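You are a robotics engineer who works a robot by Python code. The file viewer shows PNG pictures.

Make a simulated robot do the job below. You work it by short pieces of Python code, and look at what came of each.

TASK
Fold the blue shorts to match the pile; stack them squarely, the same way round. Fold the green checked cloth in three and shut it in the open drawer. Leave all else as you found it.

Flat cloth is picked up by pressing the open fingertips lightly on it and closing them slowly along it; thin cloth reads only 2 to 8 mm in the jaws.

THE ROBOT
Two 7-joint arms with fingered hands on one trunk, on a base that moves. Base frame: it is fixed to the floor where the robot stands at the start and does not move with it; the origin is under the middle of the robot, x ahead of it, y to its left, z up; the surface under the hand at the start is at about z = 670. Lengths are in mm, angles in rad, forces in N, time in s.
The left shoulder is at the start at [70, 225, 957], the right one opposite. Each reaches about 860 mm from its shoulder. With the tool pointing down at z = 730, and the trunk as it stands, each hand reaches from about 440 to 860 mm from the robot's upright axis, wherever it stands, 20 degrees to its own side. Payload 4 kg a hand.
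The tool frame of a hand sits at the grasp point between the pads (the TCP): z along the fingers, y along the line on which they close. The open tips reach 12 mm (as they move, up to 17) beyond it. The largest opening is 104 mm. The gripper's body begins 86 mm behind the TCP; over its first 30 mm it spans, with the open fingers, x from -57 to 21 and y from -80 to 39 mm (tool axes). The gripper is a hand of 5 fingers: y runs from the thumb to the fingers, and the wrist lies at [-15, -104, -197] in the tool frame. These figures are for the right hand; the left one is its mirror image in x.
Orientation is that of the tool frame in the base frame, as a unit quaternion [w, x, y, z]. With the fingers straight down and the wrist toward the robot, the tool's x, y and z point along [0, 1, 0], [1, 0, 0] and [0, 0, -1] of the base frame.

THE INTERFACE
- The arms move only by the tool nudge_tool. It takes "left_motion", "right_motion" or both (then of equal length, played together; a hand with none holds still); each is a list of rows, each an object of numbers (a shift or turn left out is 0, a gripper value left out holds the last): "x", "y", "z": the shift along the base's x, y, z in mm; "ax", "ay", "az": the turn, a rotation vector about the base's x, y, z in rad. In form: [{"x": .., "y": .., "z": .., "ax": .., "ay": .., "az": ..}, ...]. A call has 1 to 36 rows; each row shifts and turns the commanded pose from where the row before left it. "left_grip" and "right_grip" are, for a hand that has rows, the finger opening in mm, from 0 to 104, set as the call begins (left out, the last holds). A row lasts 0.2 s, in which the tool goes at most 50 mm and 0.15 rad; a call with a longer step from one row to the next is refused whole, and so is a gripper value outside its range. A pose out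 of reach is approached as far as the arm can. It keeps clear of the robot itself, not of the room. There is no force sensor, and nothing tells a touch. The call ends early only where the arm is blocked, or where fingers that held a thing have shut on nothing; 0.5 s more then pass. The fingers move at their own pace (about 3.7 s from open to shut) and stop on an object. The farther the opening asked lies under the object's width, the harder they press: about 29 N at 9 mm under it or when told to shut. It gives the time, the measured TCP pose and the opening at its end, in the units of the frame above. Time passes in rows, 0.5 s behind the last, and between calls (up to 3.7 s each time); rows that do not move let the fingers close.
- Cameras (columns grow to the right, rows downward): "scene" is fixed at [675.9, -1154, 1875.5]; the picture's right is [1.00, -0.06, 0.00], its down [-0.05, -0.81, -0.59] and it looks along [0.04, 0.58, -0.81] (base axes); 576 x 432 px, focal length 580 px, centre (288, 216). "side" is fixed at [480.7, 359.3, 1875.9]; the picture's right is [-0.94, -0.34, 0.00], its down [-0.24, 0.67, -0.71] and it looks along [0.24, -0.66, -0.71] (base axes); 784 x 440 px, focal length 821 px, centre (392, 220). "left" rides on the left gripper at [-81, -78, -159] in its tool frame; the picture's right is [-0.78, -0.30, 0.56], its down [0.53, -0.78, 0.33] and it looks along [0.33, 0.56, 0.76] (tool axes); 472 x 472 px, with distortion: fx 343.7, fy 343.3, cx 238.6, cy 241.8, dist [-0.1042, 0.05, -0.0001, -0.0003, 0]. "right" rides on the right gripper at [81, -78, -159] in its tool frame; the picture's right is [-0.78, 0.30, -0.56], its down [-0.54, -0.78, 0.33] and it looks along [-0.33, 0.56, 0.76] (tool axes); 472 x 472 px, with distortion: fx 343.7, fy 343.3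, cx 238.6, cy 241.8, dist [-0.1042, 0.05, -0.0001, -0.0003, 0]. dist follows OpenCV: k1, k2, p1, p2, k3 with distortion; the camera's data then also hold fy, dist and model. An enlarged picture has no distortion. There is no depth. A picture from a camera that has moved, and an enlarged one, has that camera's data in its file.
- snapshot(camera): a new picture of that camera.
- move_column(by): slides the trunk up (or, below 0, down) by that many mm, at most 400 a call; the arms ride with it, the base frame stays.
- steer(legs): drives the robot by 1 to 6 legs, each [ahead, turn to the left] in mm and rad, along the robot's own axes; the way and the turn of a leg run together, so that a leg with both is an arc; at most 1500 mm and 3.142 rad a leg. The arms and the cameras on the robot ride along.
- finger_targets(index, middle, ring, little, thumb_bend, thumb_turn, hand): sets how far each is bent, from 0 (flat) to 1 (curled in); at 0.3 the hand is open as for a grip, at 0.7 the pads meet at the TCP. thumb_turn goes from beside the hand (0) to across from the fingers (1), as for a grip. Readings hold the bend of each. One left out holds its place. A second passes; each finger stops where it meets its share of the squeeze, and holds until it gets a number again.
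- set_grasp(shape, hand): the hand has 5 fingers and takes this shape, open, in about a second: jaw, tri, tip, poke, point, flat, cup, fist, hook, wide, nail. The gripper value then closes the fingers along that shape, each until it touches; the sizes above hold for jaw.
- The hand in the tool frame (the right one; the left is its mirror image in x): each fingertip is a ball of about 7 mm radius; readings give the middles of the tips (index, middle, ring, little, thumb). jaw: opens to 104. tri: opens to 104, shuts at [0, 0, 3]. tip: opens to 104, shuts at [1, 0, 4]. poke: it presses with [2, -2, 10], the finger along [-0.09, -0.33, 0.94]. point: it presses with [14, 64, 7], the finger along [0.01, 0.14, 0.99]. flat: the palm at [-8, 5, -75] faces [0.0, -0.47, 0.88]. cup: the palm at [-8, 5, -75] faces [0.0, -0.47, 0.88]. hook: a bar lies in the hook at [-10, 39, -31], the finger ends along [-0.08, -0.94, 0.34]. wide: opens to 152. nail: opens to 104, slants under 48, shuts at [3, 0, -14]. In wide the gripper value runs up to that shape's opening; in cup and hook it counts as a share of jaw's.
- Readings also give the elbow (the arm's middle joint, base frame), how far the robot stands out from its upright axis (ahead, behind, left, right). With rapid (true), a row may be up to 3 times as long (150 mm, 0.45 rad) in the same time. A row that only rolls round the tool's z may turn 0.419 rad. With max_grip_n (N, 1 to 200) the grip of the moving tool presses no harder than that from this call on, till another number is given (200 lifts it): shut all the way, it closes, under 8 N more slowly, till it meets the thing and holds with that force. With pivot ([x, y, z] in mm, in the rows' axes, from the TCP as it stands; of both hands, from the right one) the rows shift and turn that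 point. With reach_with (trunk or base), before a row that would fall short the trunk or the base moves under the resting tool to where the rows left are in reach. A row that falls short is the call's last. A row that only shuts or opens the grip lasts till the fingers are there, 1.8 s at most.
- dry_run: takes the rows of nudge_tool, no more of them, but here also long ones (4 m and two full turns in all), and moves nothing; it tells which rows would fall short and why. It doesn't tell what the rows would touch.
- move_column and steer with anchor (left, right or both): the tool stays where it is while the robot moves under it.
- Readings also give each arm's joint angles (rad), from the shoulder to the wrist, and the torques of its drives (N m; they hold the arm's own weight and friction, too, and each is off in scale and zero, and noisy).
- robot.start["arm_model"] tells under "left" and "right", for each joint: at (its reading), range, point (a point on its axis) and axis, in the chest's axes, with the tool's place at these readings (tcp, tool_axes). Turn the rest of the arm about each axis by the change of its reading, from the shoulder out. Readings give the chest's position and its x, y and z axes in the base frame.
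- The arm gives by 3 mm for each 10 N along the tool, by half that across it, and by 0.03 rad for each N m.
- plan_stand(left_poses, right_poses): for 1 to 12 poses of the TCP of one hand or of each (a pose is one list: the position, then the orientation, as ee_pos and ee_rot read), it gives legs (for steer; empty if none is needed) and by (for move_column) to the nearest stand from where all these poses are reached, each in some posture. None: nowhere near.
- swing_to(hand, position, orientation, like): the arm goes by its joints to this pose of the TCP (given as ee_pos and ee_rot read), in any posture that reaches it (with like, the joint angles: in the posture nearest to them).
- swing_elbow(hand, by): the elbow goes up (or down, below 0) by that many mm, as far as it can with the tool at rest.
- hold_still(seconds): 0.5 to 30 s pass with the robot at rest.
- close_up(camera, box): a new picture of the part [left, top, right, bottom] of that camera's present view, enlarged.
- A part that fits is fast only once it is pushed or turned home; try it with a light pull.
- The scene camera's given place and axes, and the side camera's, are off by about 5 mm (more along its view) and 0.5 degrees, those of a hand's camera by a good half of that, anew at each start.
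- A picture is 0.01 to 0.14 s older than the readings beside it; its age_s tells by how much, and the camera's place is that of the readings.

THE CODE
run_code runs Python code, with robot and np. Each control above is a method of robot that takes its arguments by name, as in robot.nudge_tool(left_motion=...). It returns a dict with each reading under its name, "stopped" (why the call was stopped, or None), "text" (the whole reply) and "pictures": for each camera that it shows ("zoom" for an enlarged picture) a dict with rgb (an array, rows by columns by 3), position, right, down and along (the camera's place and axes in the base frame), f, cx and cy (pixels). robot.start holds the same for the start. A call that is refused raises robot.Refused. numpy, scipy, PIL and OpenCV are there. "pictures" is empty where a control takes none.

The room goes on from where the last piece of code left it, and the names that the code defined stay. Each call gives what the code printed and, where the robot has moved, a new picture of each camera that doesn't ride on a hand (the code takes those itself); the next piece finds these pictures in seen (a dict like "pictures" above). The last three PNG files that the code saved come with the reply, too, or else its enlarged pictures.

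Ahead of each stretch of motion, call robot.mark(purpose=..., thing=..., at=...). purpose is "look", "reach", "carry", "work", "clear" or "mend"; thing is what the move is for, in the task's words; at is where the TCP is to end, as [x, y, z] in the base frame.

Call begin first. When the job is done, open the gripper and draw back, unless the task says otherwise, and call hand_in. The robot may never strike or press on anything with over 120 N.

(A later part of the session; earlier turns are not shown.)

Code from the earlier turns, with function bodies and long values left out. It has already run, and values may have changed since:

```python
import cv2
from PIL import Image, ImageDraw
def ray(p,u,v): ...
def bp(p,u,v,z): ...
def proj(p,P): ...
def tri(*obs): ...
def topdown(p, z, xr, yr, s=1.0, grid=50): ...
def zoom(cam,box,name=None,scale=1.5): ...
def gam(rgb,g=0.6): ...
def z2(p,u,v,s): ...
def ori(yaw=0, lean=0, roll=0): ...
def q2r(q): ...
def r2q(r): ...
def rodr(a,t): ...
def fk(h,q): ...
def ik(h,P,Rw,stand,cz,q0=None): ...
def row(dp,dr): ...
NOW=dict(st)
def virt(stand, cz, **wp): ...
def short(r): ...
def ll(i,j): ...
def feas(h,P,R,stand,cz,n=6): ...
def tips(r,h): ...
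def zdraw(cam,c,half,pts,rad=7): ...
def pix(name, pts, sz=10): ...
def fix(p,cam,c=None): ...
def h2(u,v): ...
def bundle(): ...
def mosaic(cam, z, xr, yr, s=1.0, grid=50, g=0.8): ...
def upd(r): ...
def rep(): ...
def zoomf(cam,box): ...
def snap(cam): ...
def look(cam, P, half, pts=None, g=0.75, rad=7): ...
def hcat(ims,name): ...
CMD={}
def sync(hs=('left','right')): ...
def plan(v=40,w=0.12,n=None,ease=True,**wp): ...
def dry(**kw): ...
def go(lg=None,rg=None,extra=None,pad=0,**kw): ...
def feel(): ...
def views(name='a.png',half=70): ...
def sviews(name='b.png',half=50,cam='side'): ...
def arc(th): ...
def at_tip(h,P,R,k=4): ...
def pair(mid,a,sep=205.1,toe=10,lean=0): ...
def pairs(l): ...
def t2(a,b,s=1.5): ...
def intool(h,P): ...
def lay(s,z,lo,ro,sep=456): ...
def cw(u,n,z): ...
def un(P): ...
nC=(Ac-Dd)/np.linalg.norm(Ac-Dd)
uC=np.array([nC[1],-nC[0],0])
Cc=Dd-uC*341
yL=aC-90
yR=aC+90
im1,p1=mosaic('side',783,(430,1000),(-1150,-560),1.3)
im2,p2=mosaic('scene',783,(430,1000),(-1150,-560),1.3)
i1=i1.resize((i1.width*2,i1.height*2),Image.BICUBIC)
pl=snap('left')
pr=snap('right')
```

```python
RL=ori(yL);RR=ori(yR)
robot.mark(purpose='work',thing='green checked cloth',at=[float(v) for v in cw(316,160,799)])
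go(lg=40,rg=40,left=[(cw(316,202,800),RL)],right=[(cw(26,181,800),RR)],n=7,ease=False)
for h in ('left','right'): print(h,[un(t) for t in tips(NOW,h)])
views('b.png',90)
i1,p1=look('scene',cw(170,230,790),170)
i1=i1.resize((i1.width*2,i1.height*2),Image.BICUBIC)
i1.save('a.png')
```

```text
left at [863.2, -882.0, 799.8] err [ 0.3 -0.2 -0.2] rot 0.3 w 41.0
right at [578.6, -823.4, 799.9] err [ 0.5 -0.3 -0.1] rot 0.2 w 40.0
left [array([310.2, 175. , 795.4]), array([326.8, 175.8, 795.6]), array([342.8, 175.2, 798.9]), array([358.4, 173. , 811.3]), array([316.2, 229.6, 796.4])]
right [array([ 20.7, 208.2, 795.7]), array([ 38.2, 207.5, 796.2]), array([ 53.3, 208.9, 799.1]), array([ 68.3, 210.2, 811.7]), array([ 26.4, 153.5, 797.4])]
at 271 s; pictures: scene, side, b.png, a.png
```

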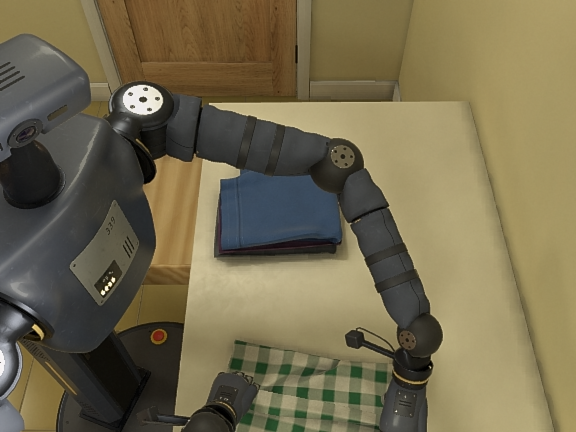

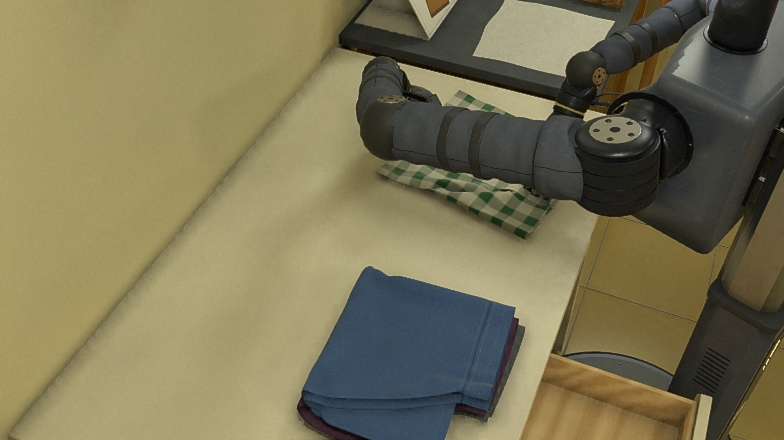

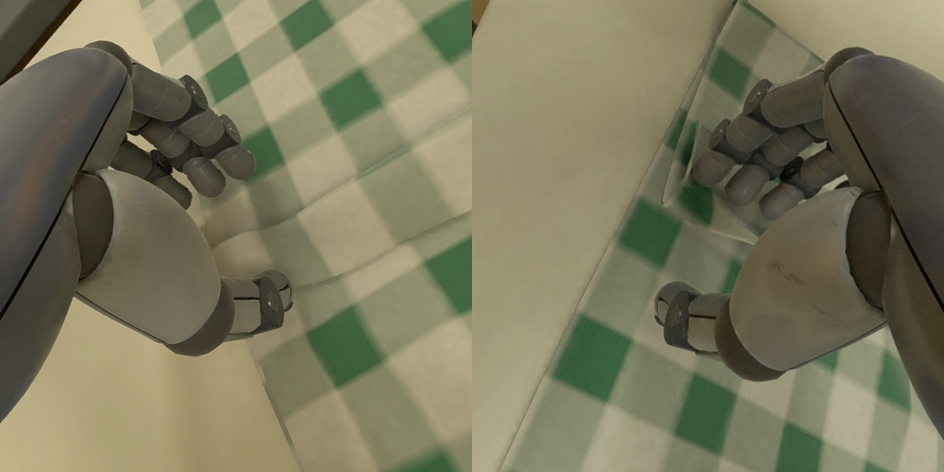

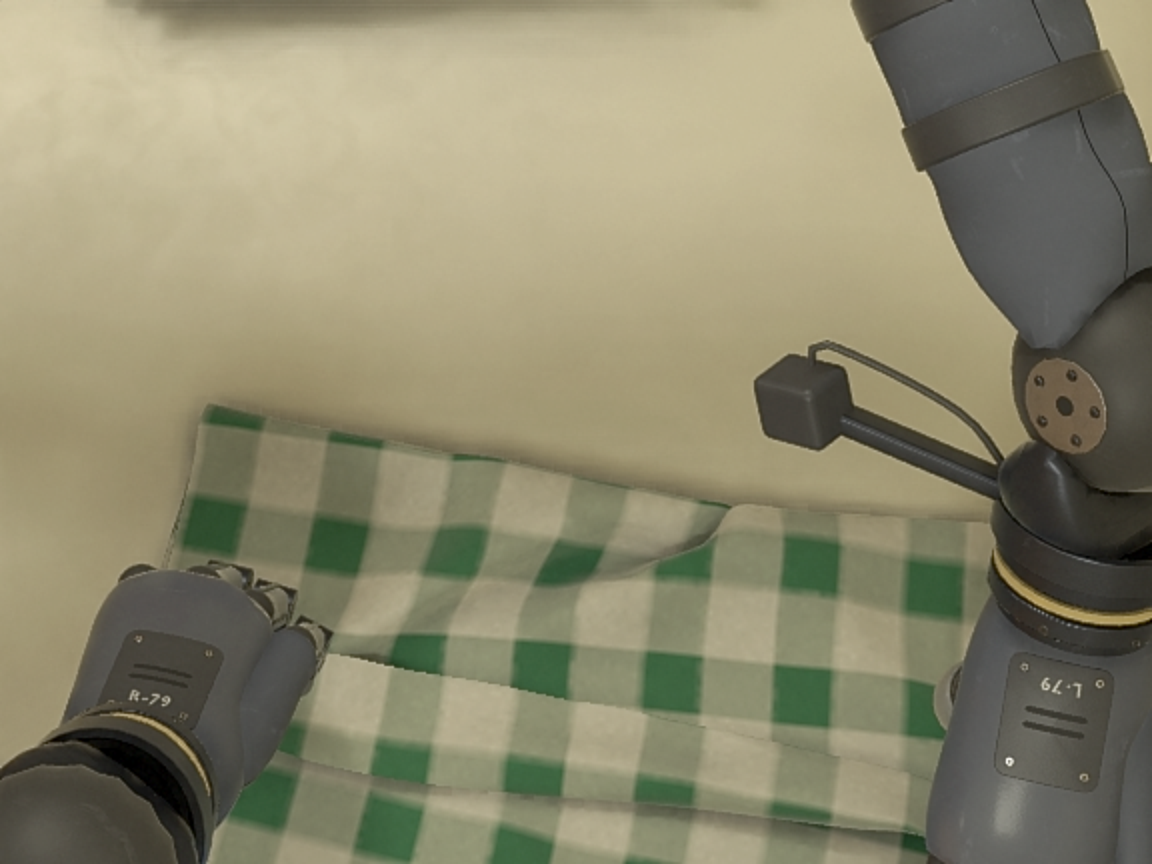

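```python
go(left=[(cw(316,165,798.5),RL)],right=[(cw(26,144,798.5),RR)],n=5,ease=False)
for h in ('left','right'): print(h,[un(t) for t in tips(NOW,h)])
views('b.png',110)
i1,p1=look('scene',cw(170,230,790),170)
i1=i1.resize((i1.width*2,i1.height*2),Image.BICUBIC)
i1.save('a.png')
```

```text
left at [852.7, -918.2, 798.6] err [-0.1 -0.8  0.1] rot 0.3 w 41.0
right at [568.1, -859.1, 798.2] err [ 0.  -0.4 -0.3] rot 0.2 w 40.2
left [array([309.9, 137.3, 794.1]), array([326.5, 138.1, 794.4]), array([342.5, 137.5, 797.7]), array([358.1, 135.2, 810.1]), array([316. , 191.9, 795.3])]
right [array([ 20.3, 171. , 794. ]), array([ 37.8, 170.3, 794.5]), array([ 52.9, 171.7, 797.4]), array([ 67.9, 173. , 810. ]), array([ 26. , 116.3, 795.7])]
at 272 s; pictures: scene, side, b.png, a.png
```

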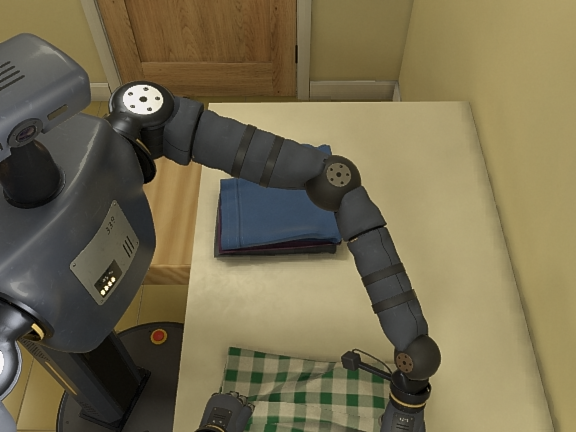

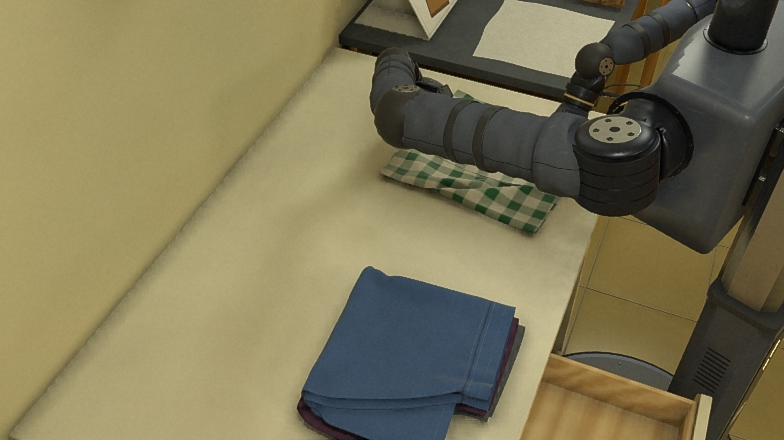

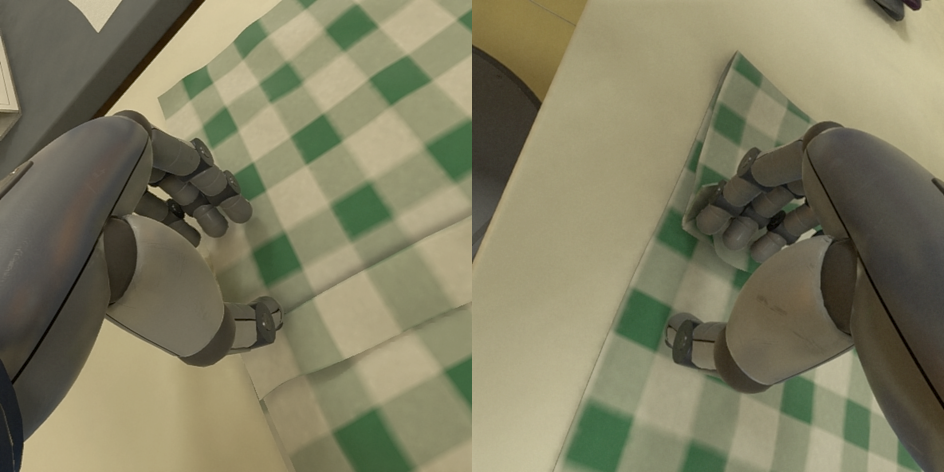

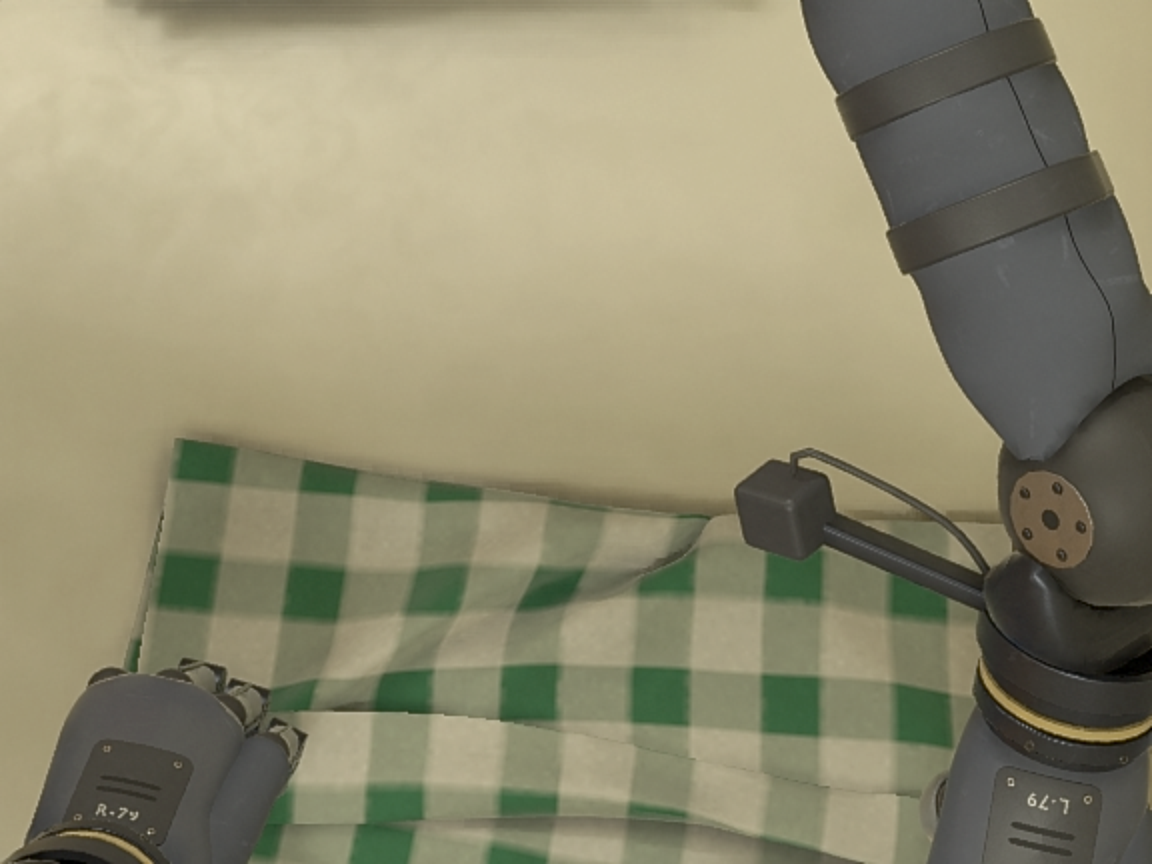

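```python
robot.mark(purpose='clear',thing='green checked cloth',at=[float(v) for v in cw(316,165,900)])
go(left=[(cw(316,168,830),RL),(cw(316,175,900),RL)],right=[(cw(26,146,830),RR),(cw(26,146,900),RR)],v=30)
pl=snap('left');pr=snap('right')
hcat([Image.fromarray(gam(pl['rgb'],.75)).resize((800,800),Image.BICUBIC),Image.fromarray(gam(pr['rgb'],.75)).resize((800,800),Image.BICUBIC)],'b.png')
pl['rgb']=gam(pl['rgb'],.75);pr['rgb']=gam(pr['rgb'],.75)
im1,p1=mosaic('side',785,(430,1000),(-1150,-600),1.0)
hcat([im1,topdown(pl,785,(430,1000),(-1150,-600),1.0),topdown(pr,785,(430,1000),(-1150,-600),1.0)],'a.png')
```

```text
left at [856.2, -907.8, 900.6] err [0.6 0.  0.6] rot 0.2 w 41.0
right at [568.5, -857.2, 900.0] err [-0.1 -0.4 -0. ] rot 0.3 w 40.2
at 273 s; pictures: scene, side, b.png, a.png
```

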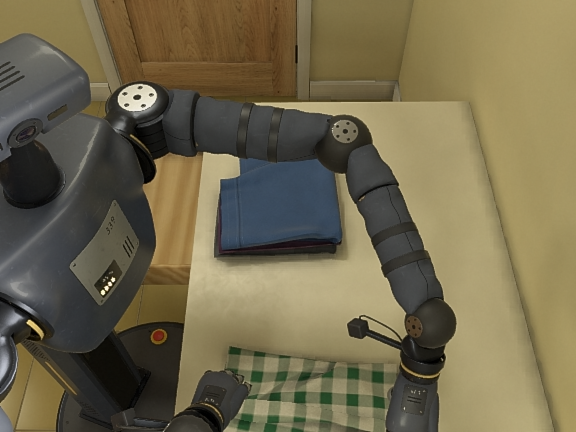

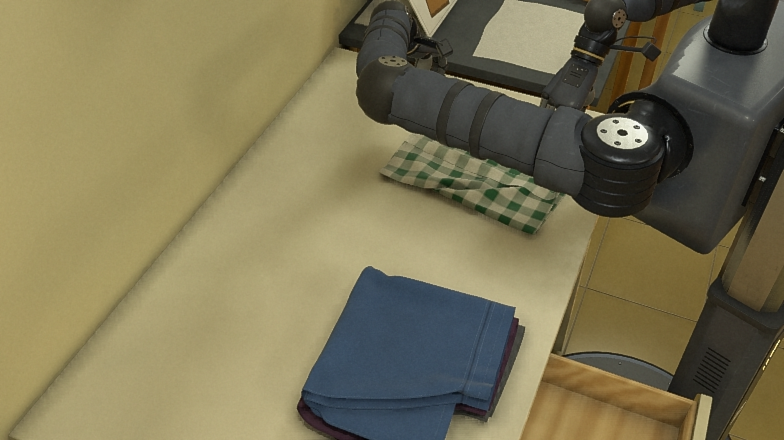

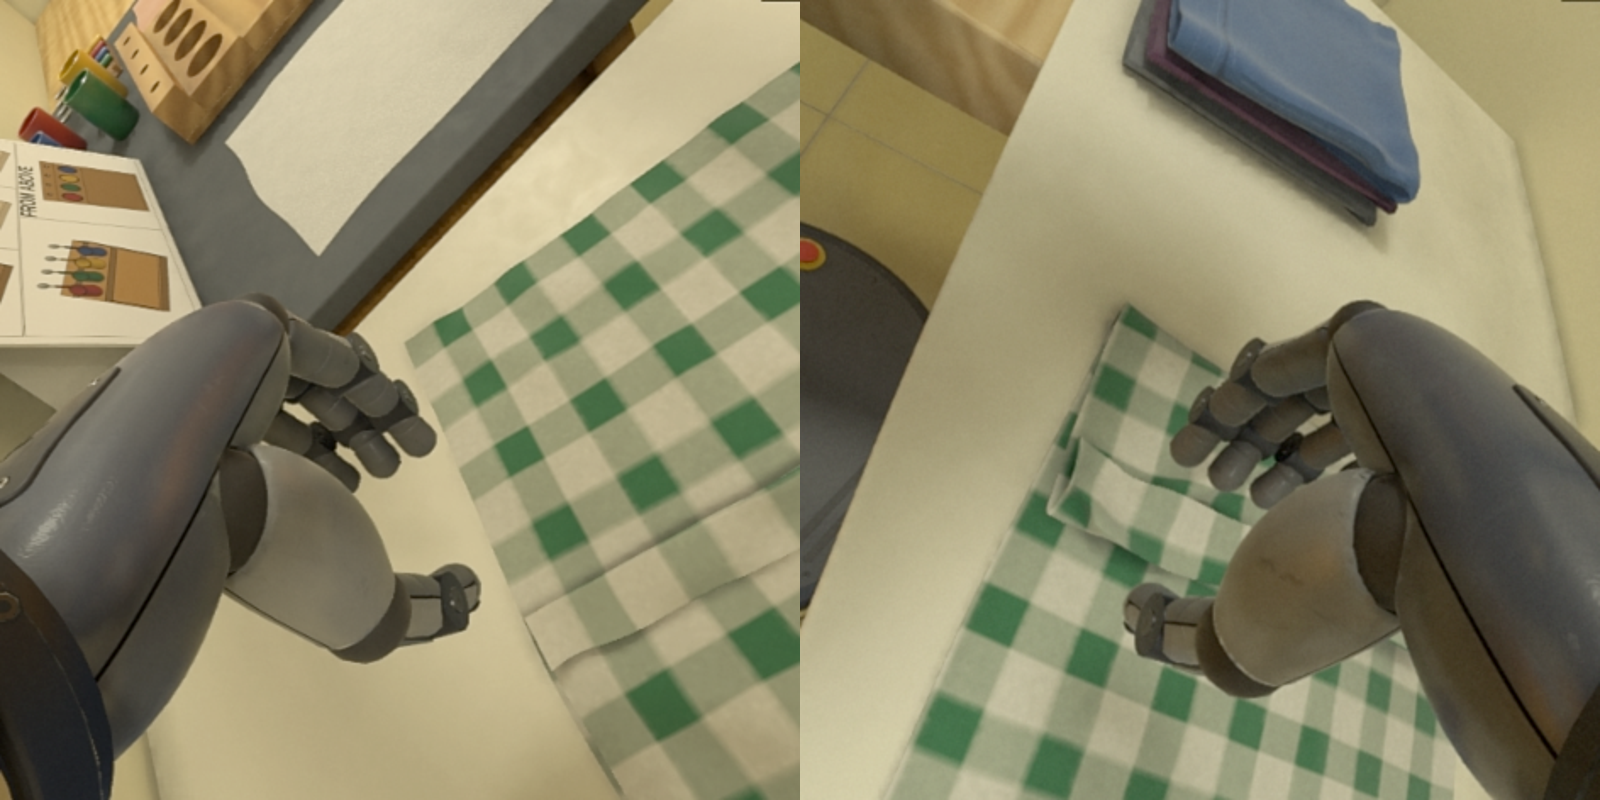

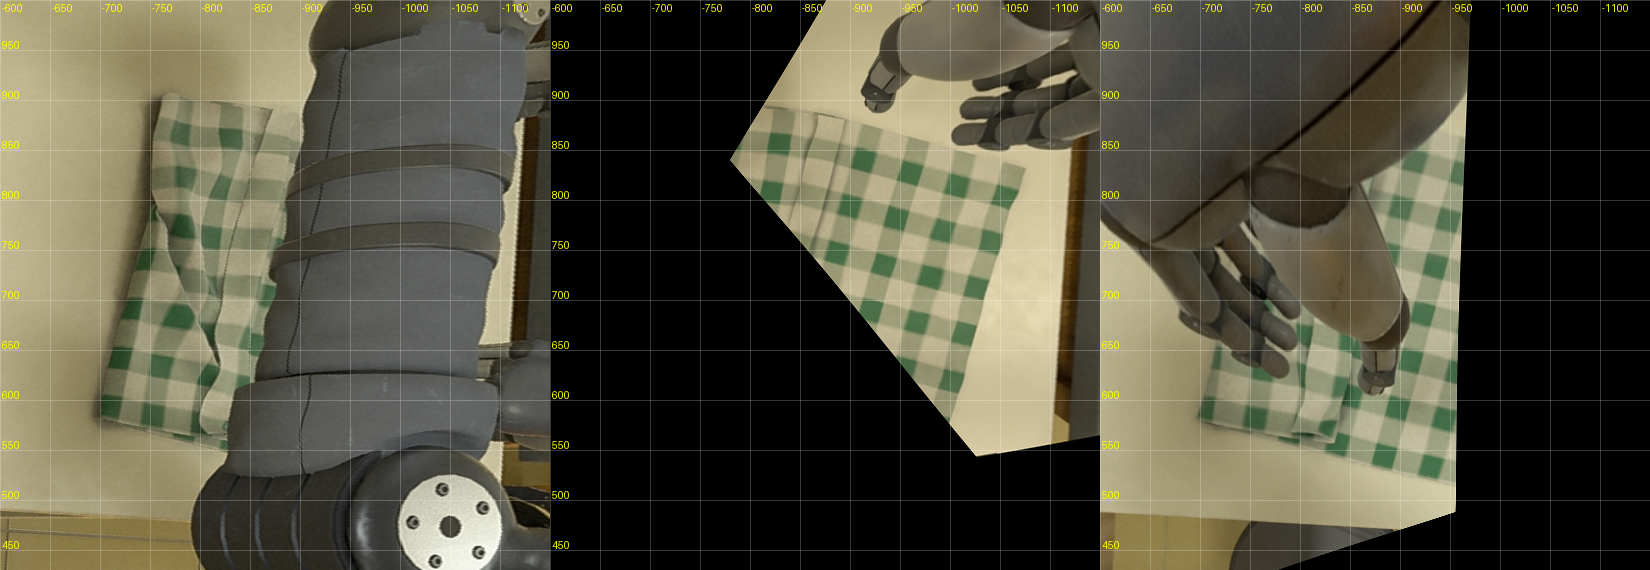

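```python
i1,p1=look('side',cw(170,250,790),130)
i1=i1.resize((int(i1.width*1.7),int(i1.height*1.7)),Image.BICUBIC);i1.save('a.png')
i2,p2=look('scene',cw(170,230,790),170)
i2=i2.resize((i2.width*2,i2.height*2),Image.BICUBIC);i2.save('b.png')
i3,p3=look('left',cw(335,205,787),50);i4,p4=look('right',cw(15,190,787),50)
hcat([i3.resize((800,800),Image.BICUBIC),i4.resize((800,800),Image.BICUBIC)],'c.png')
```

```text
at 273 s; pictures: a.png, b.png, c.png
```

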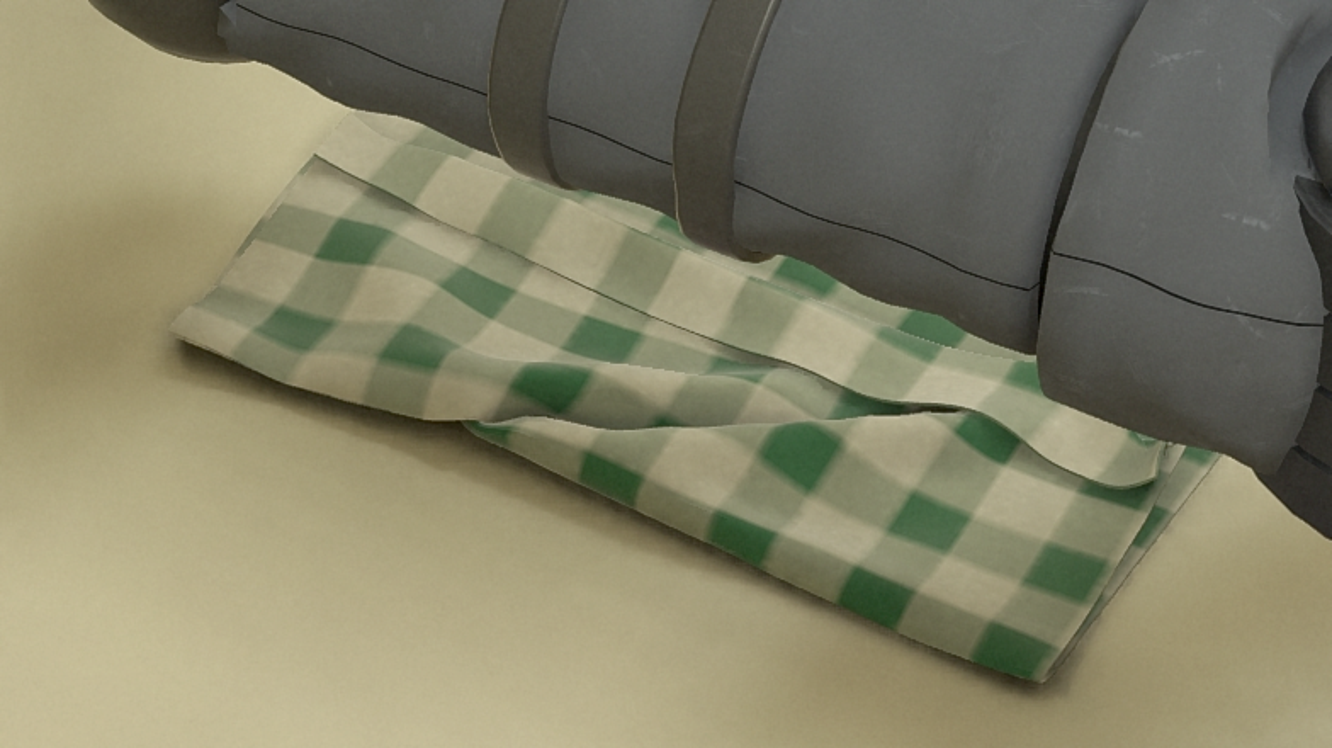

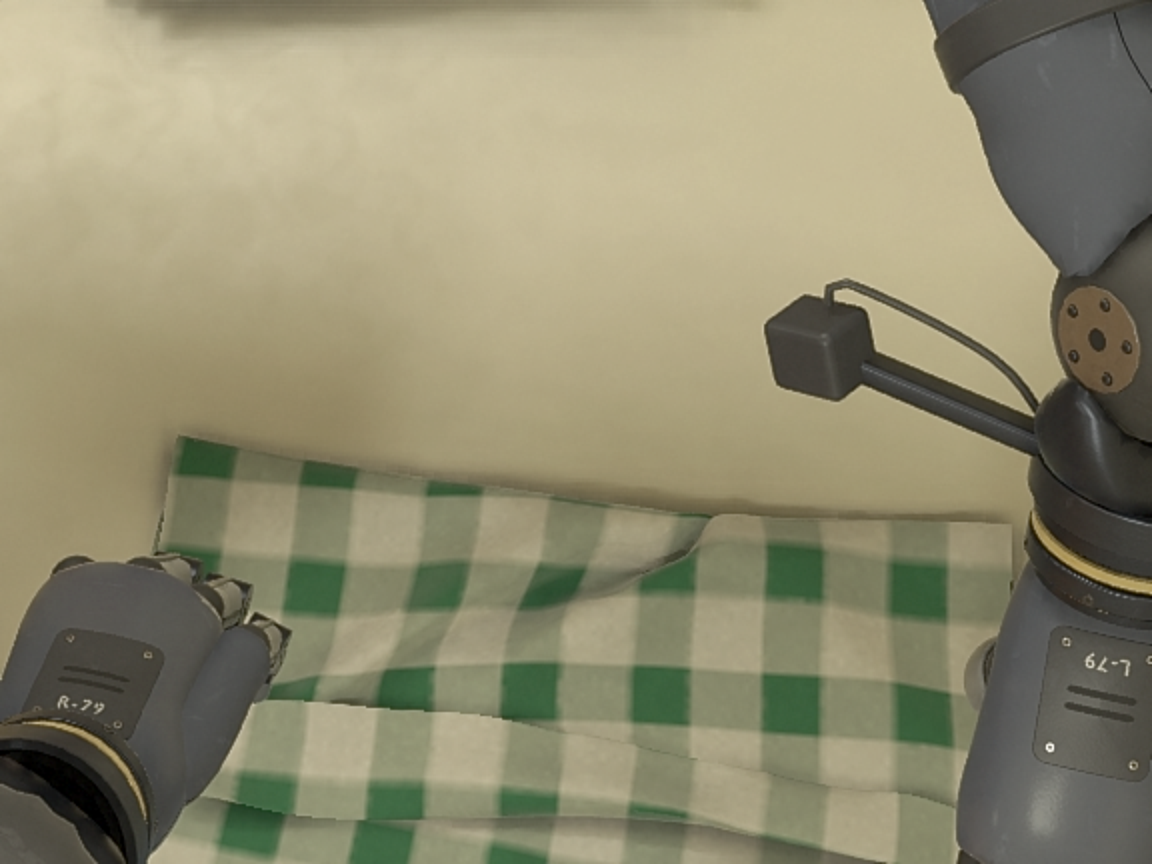

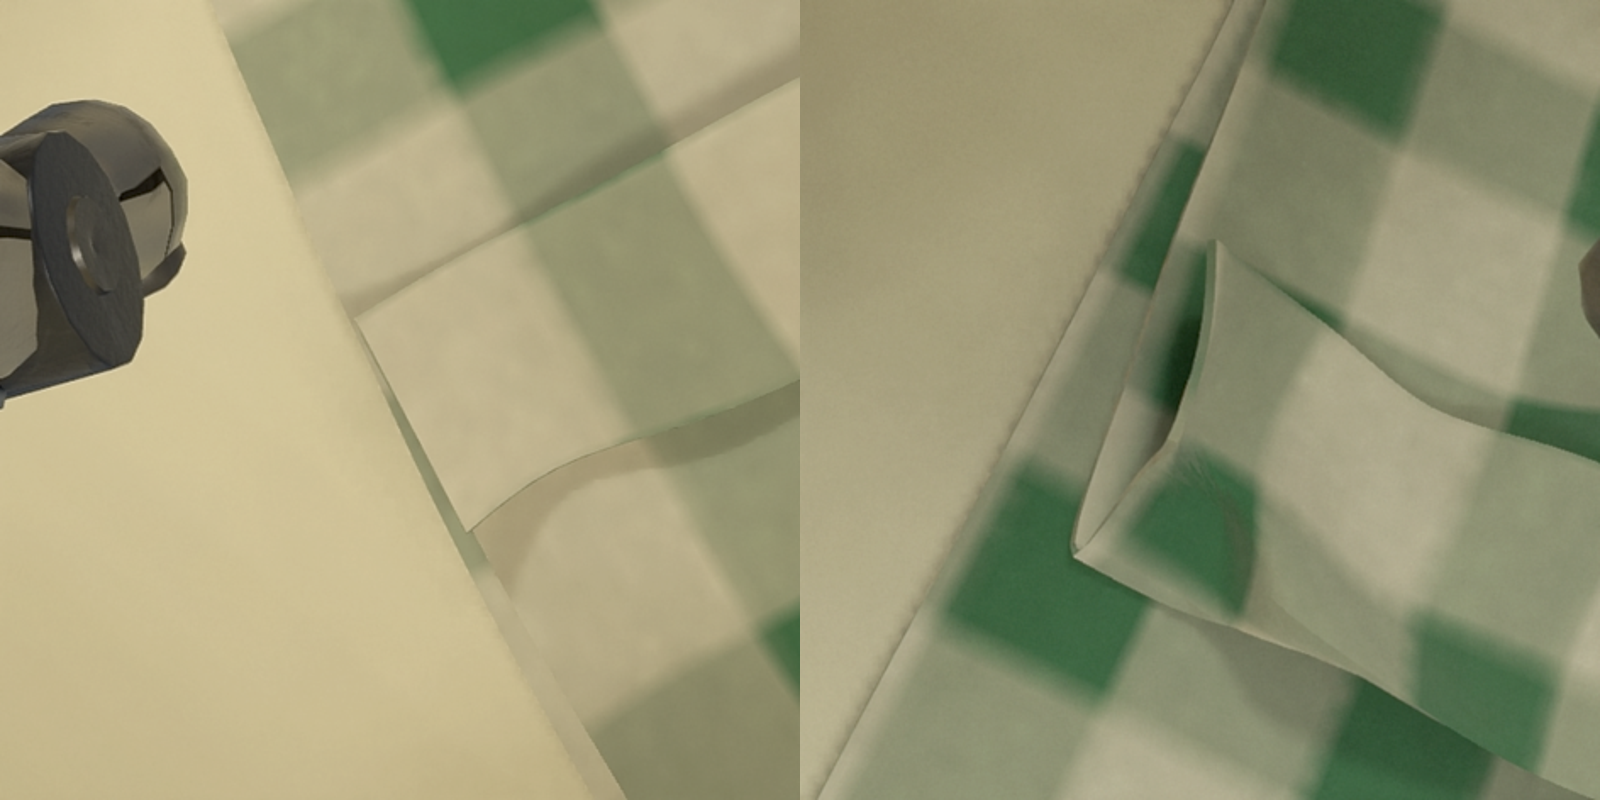

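```python
def clothview(p,z,ur,nr,s=2.0,grid=50):
    us=np.arange(ur[1],ur[0],-1/s);ns=np.arange(nr[1],nr[0],-1/s)
    N_,U_=np.meshgrid(ns,us)
    P=Cc[None,:]+U_.ravel()[:,None]*uC+N_.ravel()[:,None]*nC+np.array([0,0,z])
    uv=proj(p,P).reshape(U_.shape+(2,)).astype(np.float32);uv=np.nan_to_num(uv,nan=-100)
    im=Image.fromarray(cv2.remap(np.ascontiguousarray(p['rgb']),uv[...,0],uv[...,1],cv2.INTER_CUBIC)).convert('RGB')
    d=ImageDraw.Draw(im,'RGBA')
    for u in range(int(np.ceil(ur[0]/grid)*grid),int(ur[1])+1,grid):
        r=(ur[1]-u)*s;d.line([(0,r),(im.width,r)],fill=(255,0,0,70));d.text((2,r-11),str(u),fill=(255,0,0,255))
    for n in range(int(np.ceil(nr[0]/grid)*grid),int(nr[1])+1,grid):
        c=(nr[1]-n)*s;d.line([(c,0),(c,im.height)],fill=(255,0,0,70));d.text((c+2,2),str(n),fill=(255,0,0,255))
    return im
print(Cc,uC,nC)
hcat([clothview(pl,782,(-40,380),(-40,360)),clothview(pr,782,(-40,380),(-40,360))],'a.png')
```

```text
[ 503.87126713 -990.19625726    0.        ] [ 0.96225435 -0.27215174  0.        ] [0.27215174 0.96225435 0.        ]
at 273 s; pictures: a.png
```

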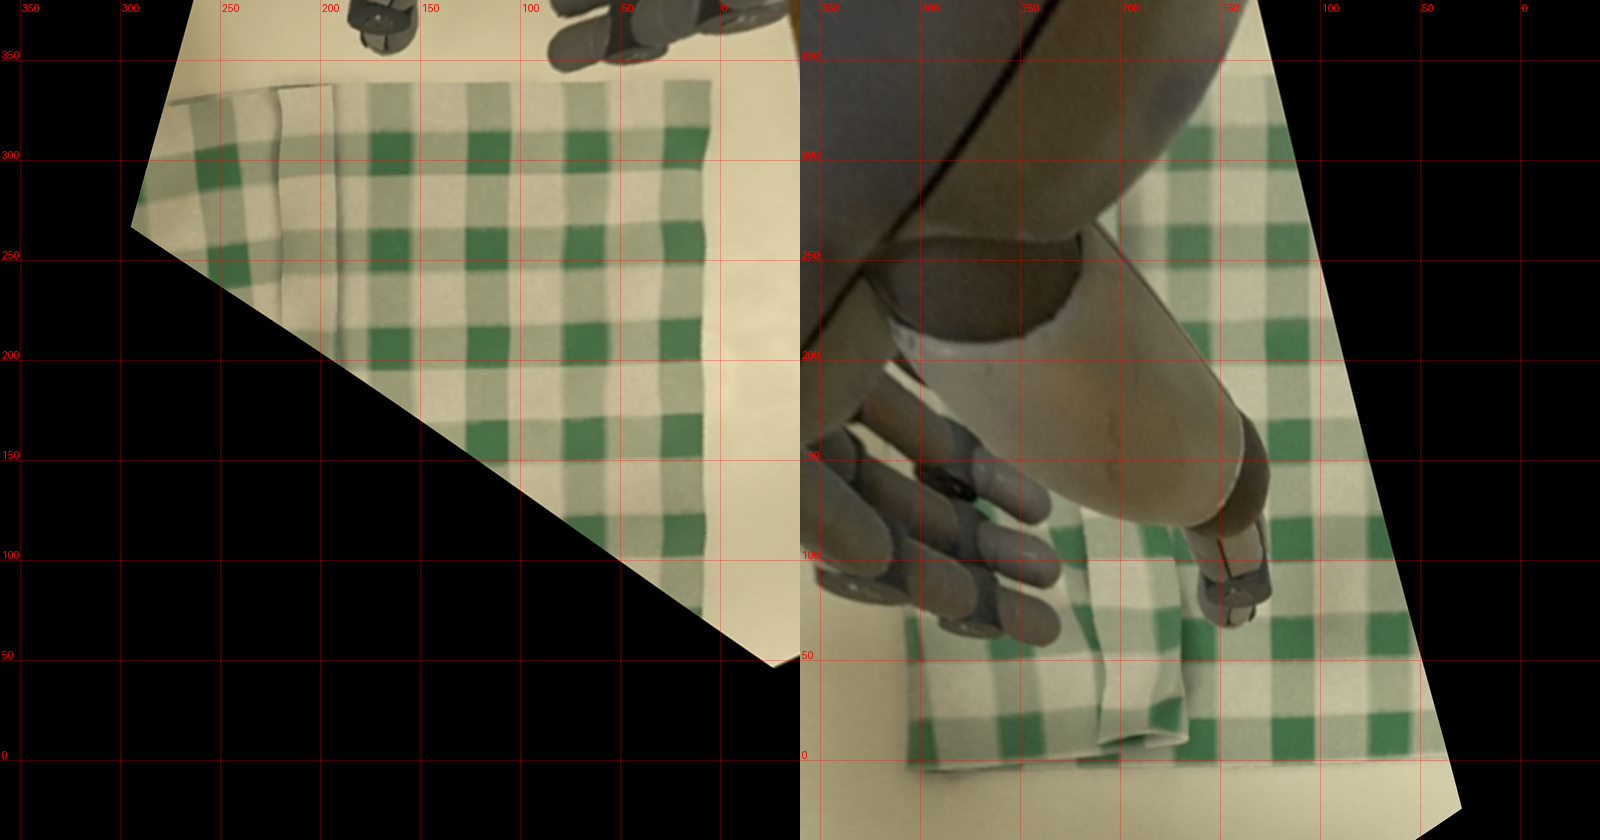

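```python
def line(mid,a,sep,toeL=0,toeR=0,leanL=0,leanR=0):
    # left hand at +u', fingers on the -n' side; right hand at -u', fingers on the +n' side
    u=np.array([np.cos(np.radians(a)),np.sin(np.radians(a)),0]);mid=np.array(mid,float)
    return (mid+u*sep/2,ori(a-90+toeL,leanL)),(mid-u*sep/2,ori(a+90+toeR,leanR))
def lines(l):
    x=[line(*k) for k in l];return dict(left=[k[0] for k in x],right=[k[1] for k in x])
a0=np.degrees(np.arctan2(uC[1],uC[0]))
stand=NOW['robot x, y, heading']
for a,ctr in ((a0,(730,-830)),(10,(730,-830)),(25,(730,-830)),(40,(730,-830))):
    n_=np.array([-np.sin(np.radians(a)),np.cos(np.radians(a)),0]);c=np.array([*ctr,0.])
    l=[(cw(169,180,792),a0,294),(cw(169,180,950),a0,298),(c-n_*120+[0,0,1135],a,300),(c+n_*85+[0,0,955],a,300),(c-n_*80+[0,0,800],a,300)]
    for cz in (1184,1280):
        print(round(a),cz,short(virt(stand,cz,**lines(l)))[:500])
```

```text
-16 1184 every row is in reach
-16 1280 every row is in reach
10 1184 every row is in reach
10 1280 every row is in reach
25 1184 every row is in reach
25 1280 every row is in reach
40 1184 every row is in reach
40 1280 every row is in reach
at 273 s; pictures: scene, side
```

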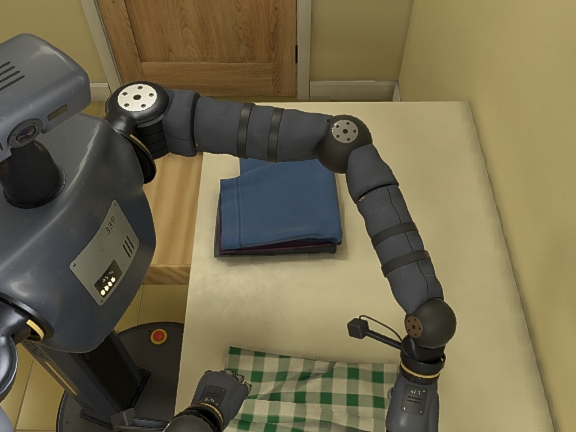

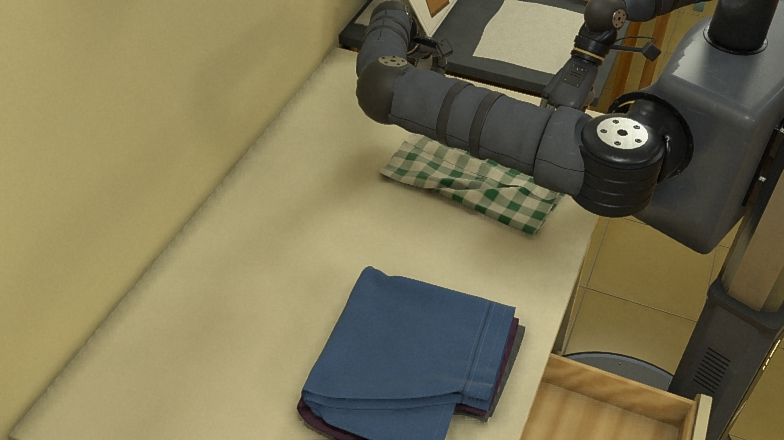

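```python
robot.mark(purpose='mend',thing='green checked cloth',at=[float(v) for v in cw(316,164,792)])
go(lg=32,rg=32,left=[(cw(316,152,830),RL),(cw(316,152,796),RL)],right=[(cw(22,124,830),RR),(cw(22,126,796),RR)],v=30)
go(left=[(cw(316,156,794.3),RL),(cw(316,164,794),RL)],right=[(cw(22,138,794.3),RR),(cw(22,165,794),RR)],n=4,ease=False)
for h in ('left','right'): print(h,[un(t) for t in tips(NOW,h)])
i3,p3=look('left',cw(316,175,787),60);i4,p4=look('right',cw(30,180,787),60)
hcat([i3.resize((800,800),Image.BICUBIC),i4.resize((800,800),Image.BICUBIC)],'c.png')
i1,p1=look('side',cw(60,220,790),90);i1.resize((int(i1.width*1.4),int(i1.height*1.4)),Image.BICUBIC).save('a.png')
```

```text
left at [849.2, -930.7, 795.6] err [-0.1 -0.8 -0.4] rot 0.3 w 30.4
right at [559.5, -875.3, 795.3] err [ 0.2 -0.4 -0.7] rot 0.2 w 30.8
left at [853.0, -919.4, 794.2] err [ 0.4 -1.   0.2] rot 0.2 w 31.1
right at [570.2, -836.9, 793.4] err [ 0.3  0.5 -0.6] rot 0.2 w 30.7
left [array([310.5, 139.7, 790.6]), array([327.6, 140.7, 791.1]), array([343.4, 139.3, 794.5]), array([359.1, 137.7, 806.5]), array([316.5, 187.3, 791.4])]
right [array([ 17. , 188.7, 789.9]), array([ 32.5, 187.8, 789.1]), array([ 49.4, 188.7, 793.1]), array([ 64.8, 191.2, 805.8]), array([ 21.9, 142. , 790.6])]
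at 276 s; pictures: scene, side, c.png, a.png
```

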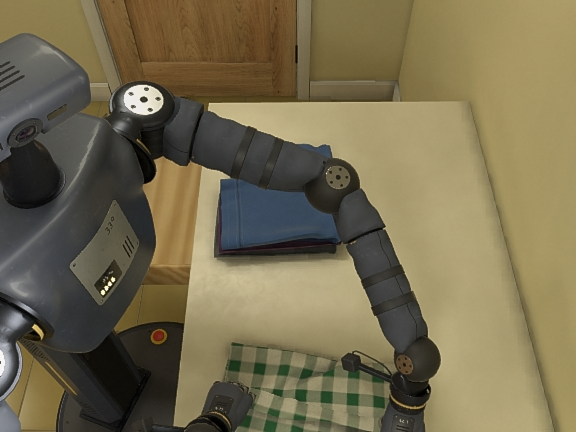

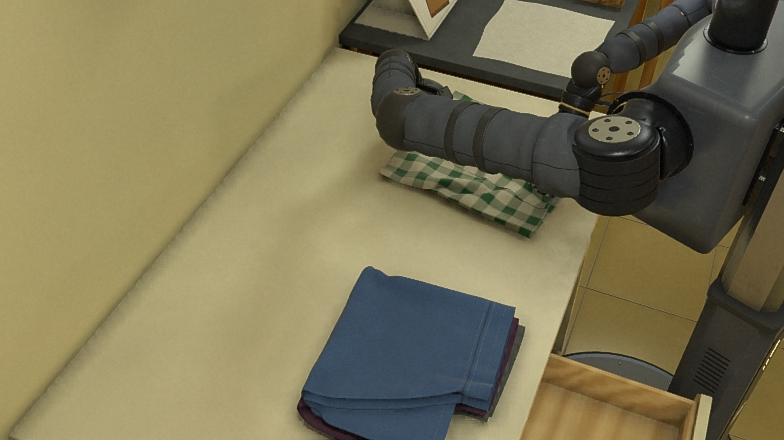

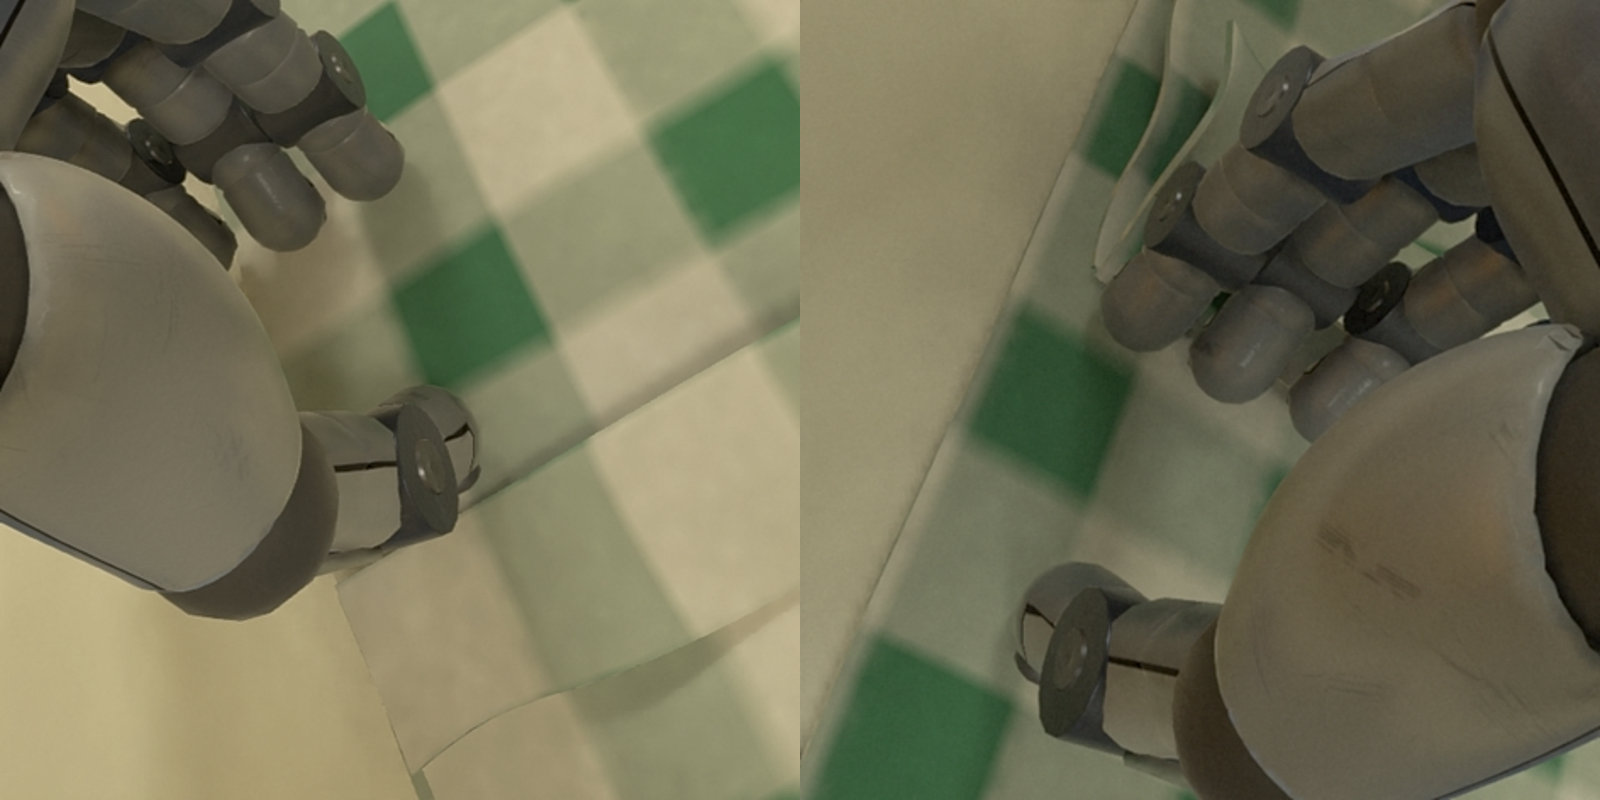

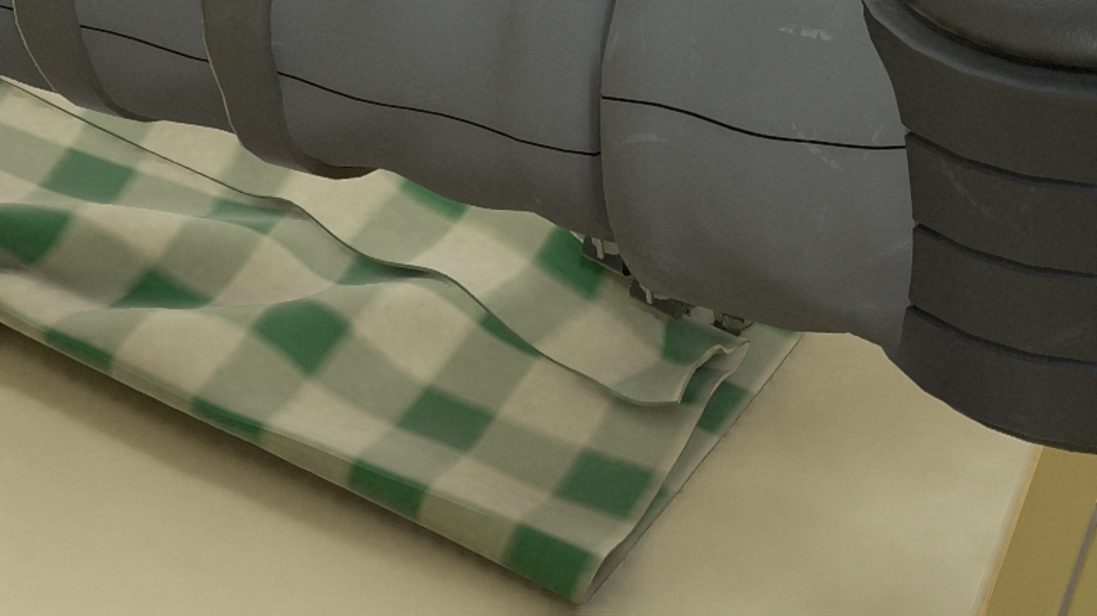

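```python
go(left=[(cw(316,164,790),RL)],right=[(cw(22,165,790),RR)],n=1,ease=False)
go(lg=0,rg=0,left=[(cw(316,174,790),RL)],right=[(cw(22,175,790),RR)],n=5,ease=False,pad=3)
views('b.png',60)
robot.mark(purpose='work',thing='green checked cloth',at=[float(v) for v in cw(316,190,850)])
go(left=[(cw(317,186,850),RL)],right=[(cw(21,186,850),RR)],v=20)
for h in ('left','right'): print(h,[un(t) for t in tips(NOW,h)])
views('c.png',110)
```

```text
left at [852.9, -919.4, 793.3] err [ 0.3 -1.   3.3] rot 0.2 w 32.0
right at [570.5, -836.8, 792.5] err [0.6 0.6 2.5] rot 0.3 w 31.5
left at [854.3, -910.2, 793.9] err [-1.  -1.4  3.9] rot 0.1 w 0.0
right at [573.3, -827.7, 792.6] err [0.6 0.1 2.6] rot 0.3 w 0.0
left at [858.6, -897.7, 849.3] err [-0.9 -0.2 -0.7] rot 0.3 w 0.0
right at [575.7, -816.9, 849.6] err [ 1.   0.  -0.4] rot 0.3 w 0.0
left [array([308.8, 180.9, 844.8]), array([325.4, 181.9, 844.4]), array([343.1, 185.2, 849.4]), array([358.6, 184.1, 861.3]), array([317.1, 192.3, 845.6])]
right [array([ 15.1, 190.1, 845.8]), array([ 30.3, 188.9, 846.1]), array([ 49.6, 185.7, 848.2]), array([ 65.3, 187.6, 862. ]), array([ 20.4, 180.6, 846.1])]
at 281 s; pictures: scene, side, b.png, c.png
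```

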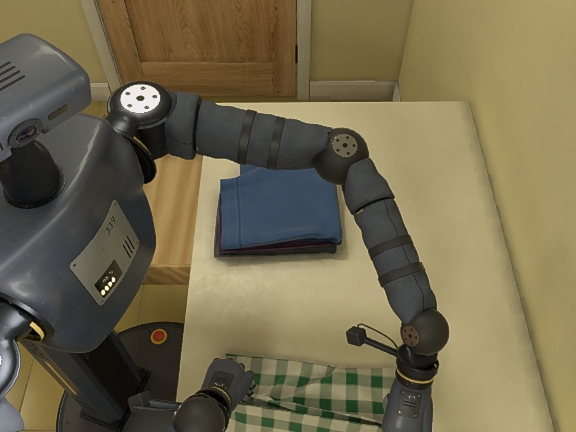

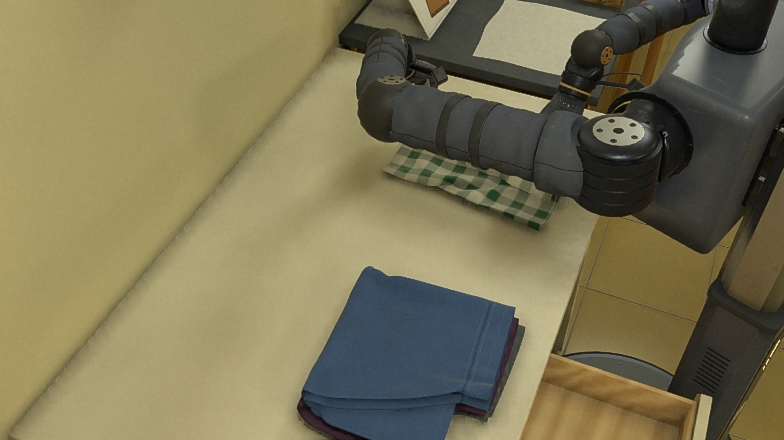

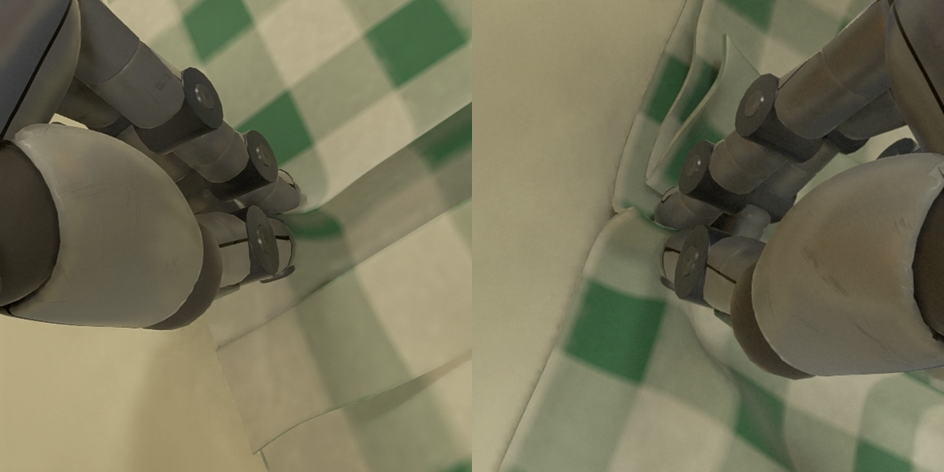

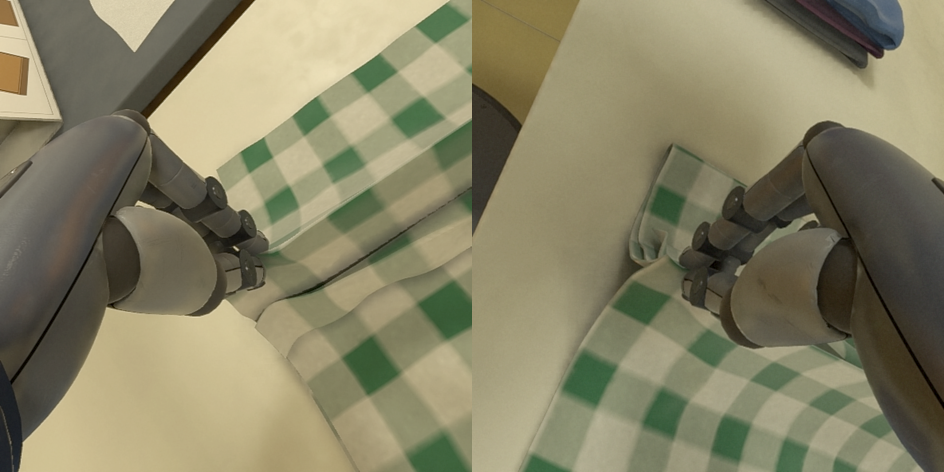

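```python
aF=40.;ctr=np.array([725.,-825.,0])
uF=np.array([np.cos(np.radians(aF)),np.sin(np.radians(aF)),0]);nF=np.array([-uF[1],uF[0],0])
def fw(u,s,z): return ctr+uF*u+nF*s+[0,0,z]
def fun(P): P=np.array(P);return np.array([(P-ctr)@uF,(P-ctr)@nF,P[2]]).round(1)
Rf=ori(aF-90)
for h,sg in (('left',1),('right',-1)):
    q,e,pts=ik(h,fw(sg*147,-60,792),Rf,stand,1184,NOW[h+'_joint angles']);print(h,q.round(2),round(e,1))
print(short(virt(stand,1184,left=[(fw(147,-60,850),Rf),(fw(147,-60,792),Rf),(fw(147,0,1000),Rf)],right=[(fw(-147,-60,860),ori(aF+90)),(fw(-147,-60,860),ori(aF)),(fw(-147,-60,850),Rf),(fw(-147,-60,792),Rf),(fw(-147,0,1000),Rf)])))
l=[(cw(172,205,980),a0,298),((722,-850,1120),5,299),(fw(0,-125,1150),aF,300)]
print(dry(**lines(l),v=40))
```

```text
left [ 0.97  0.66 -1.37  1.69  0.68 -0.93  0.71] 0.0
right [ 0.85  0.74 -1.48  2.15  0.29 -1.7   1.83] 0.0
Traceback (most recent call last):
  File "code98", line 8, in <module>
    print(short(virt(stand,1184,left=[(fw(147,-60,850),Rf),(fw(147,-60,792),Rf),(fw(147,0,1000),Rf)],right=[(fw(-147,-60,860),ori(aF+90)),(fw(-147,-60,860),ori(aF)),(fw(-147,-60,850),Rf),(fw(-147,-60,792),Rf),(fw(-147,0,1000),Rf)])))
                ~~~~^^^^^^^^^^^^^^^^^^^^^^^^^^^^^^^^^^^^^^^^^^^^^^^^^^^^^^^^^^^^^^^^^^^^^^^^^^^^^^^^^^^^^^^^^^^^^^^^^^^^^^^^^^^^^^^^^^^^^^^^^^^^^^^^^^^^^^^^^^^^^^^^^^^^^^^^^^^^^^^^^^^^^^^^^^^^^^^^^^^^^^^^^^^^^^^^^^^^^^^^^^^^^^^^^^^
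  File "code6", line 43, in virt
    return robot.dry_run(**kw)
           ~~~~~~~~~~~~~^^^^^^
Refused: give rows for one hand, or as many for the one as for the other
at 281 s; pictures: none, as the robot has not moved
```

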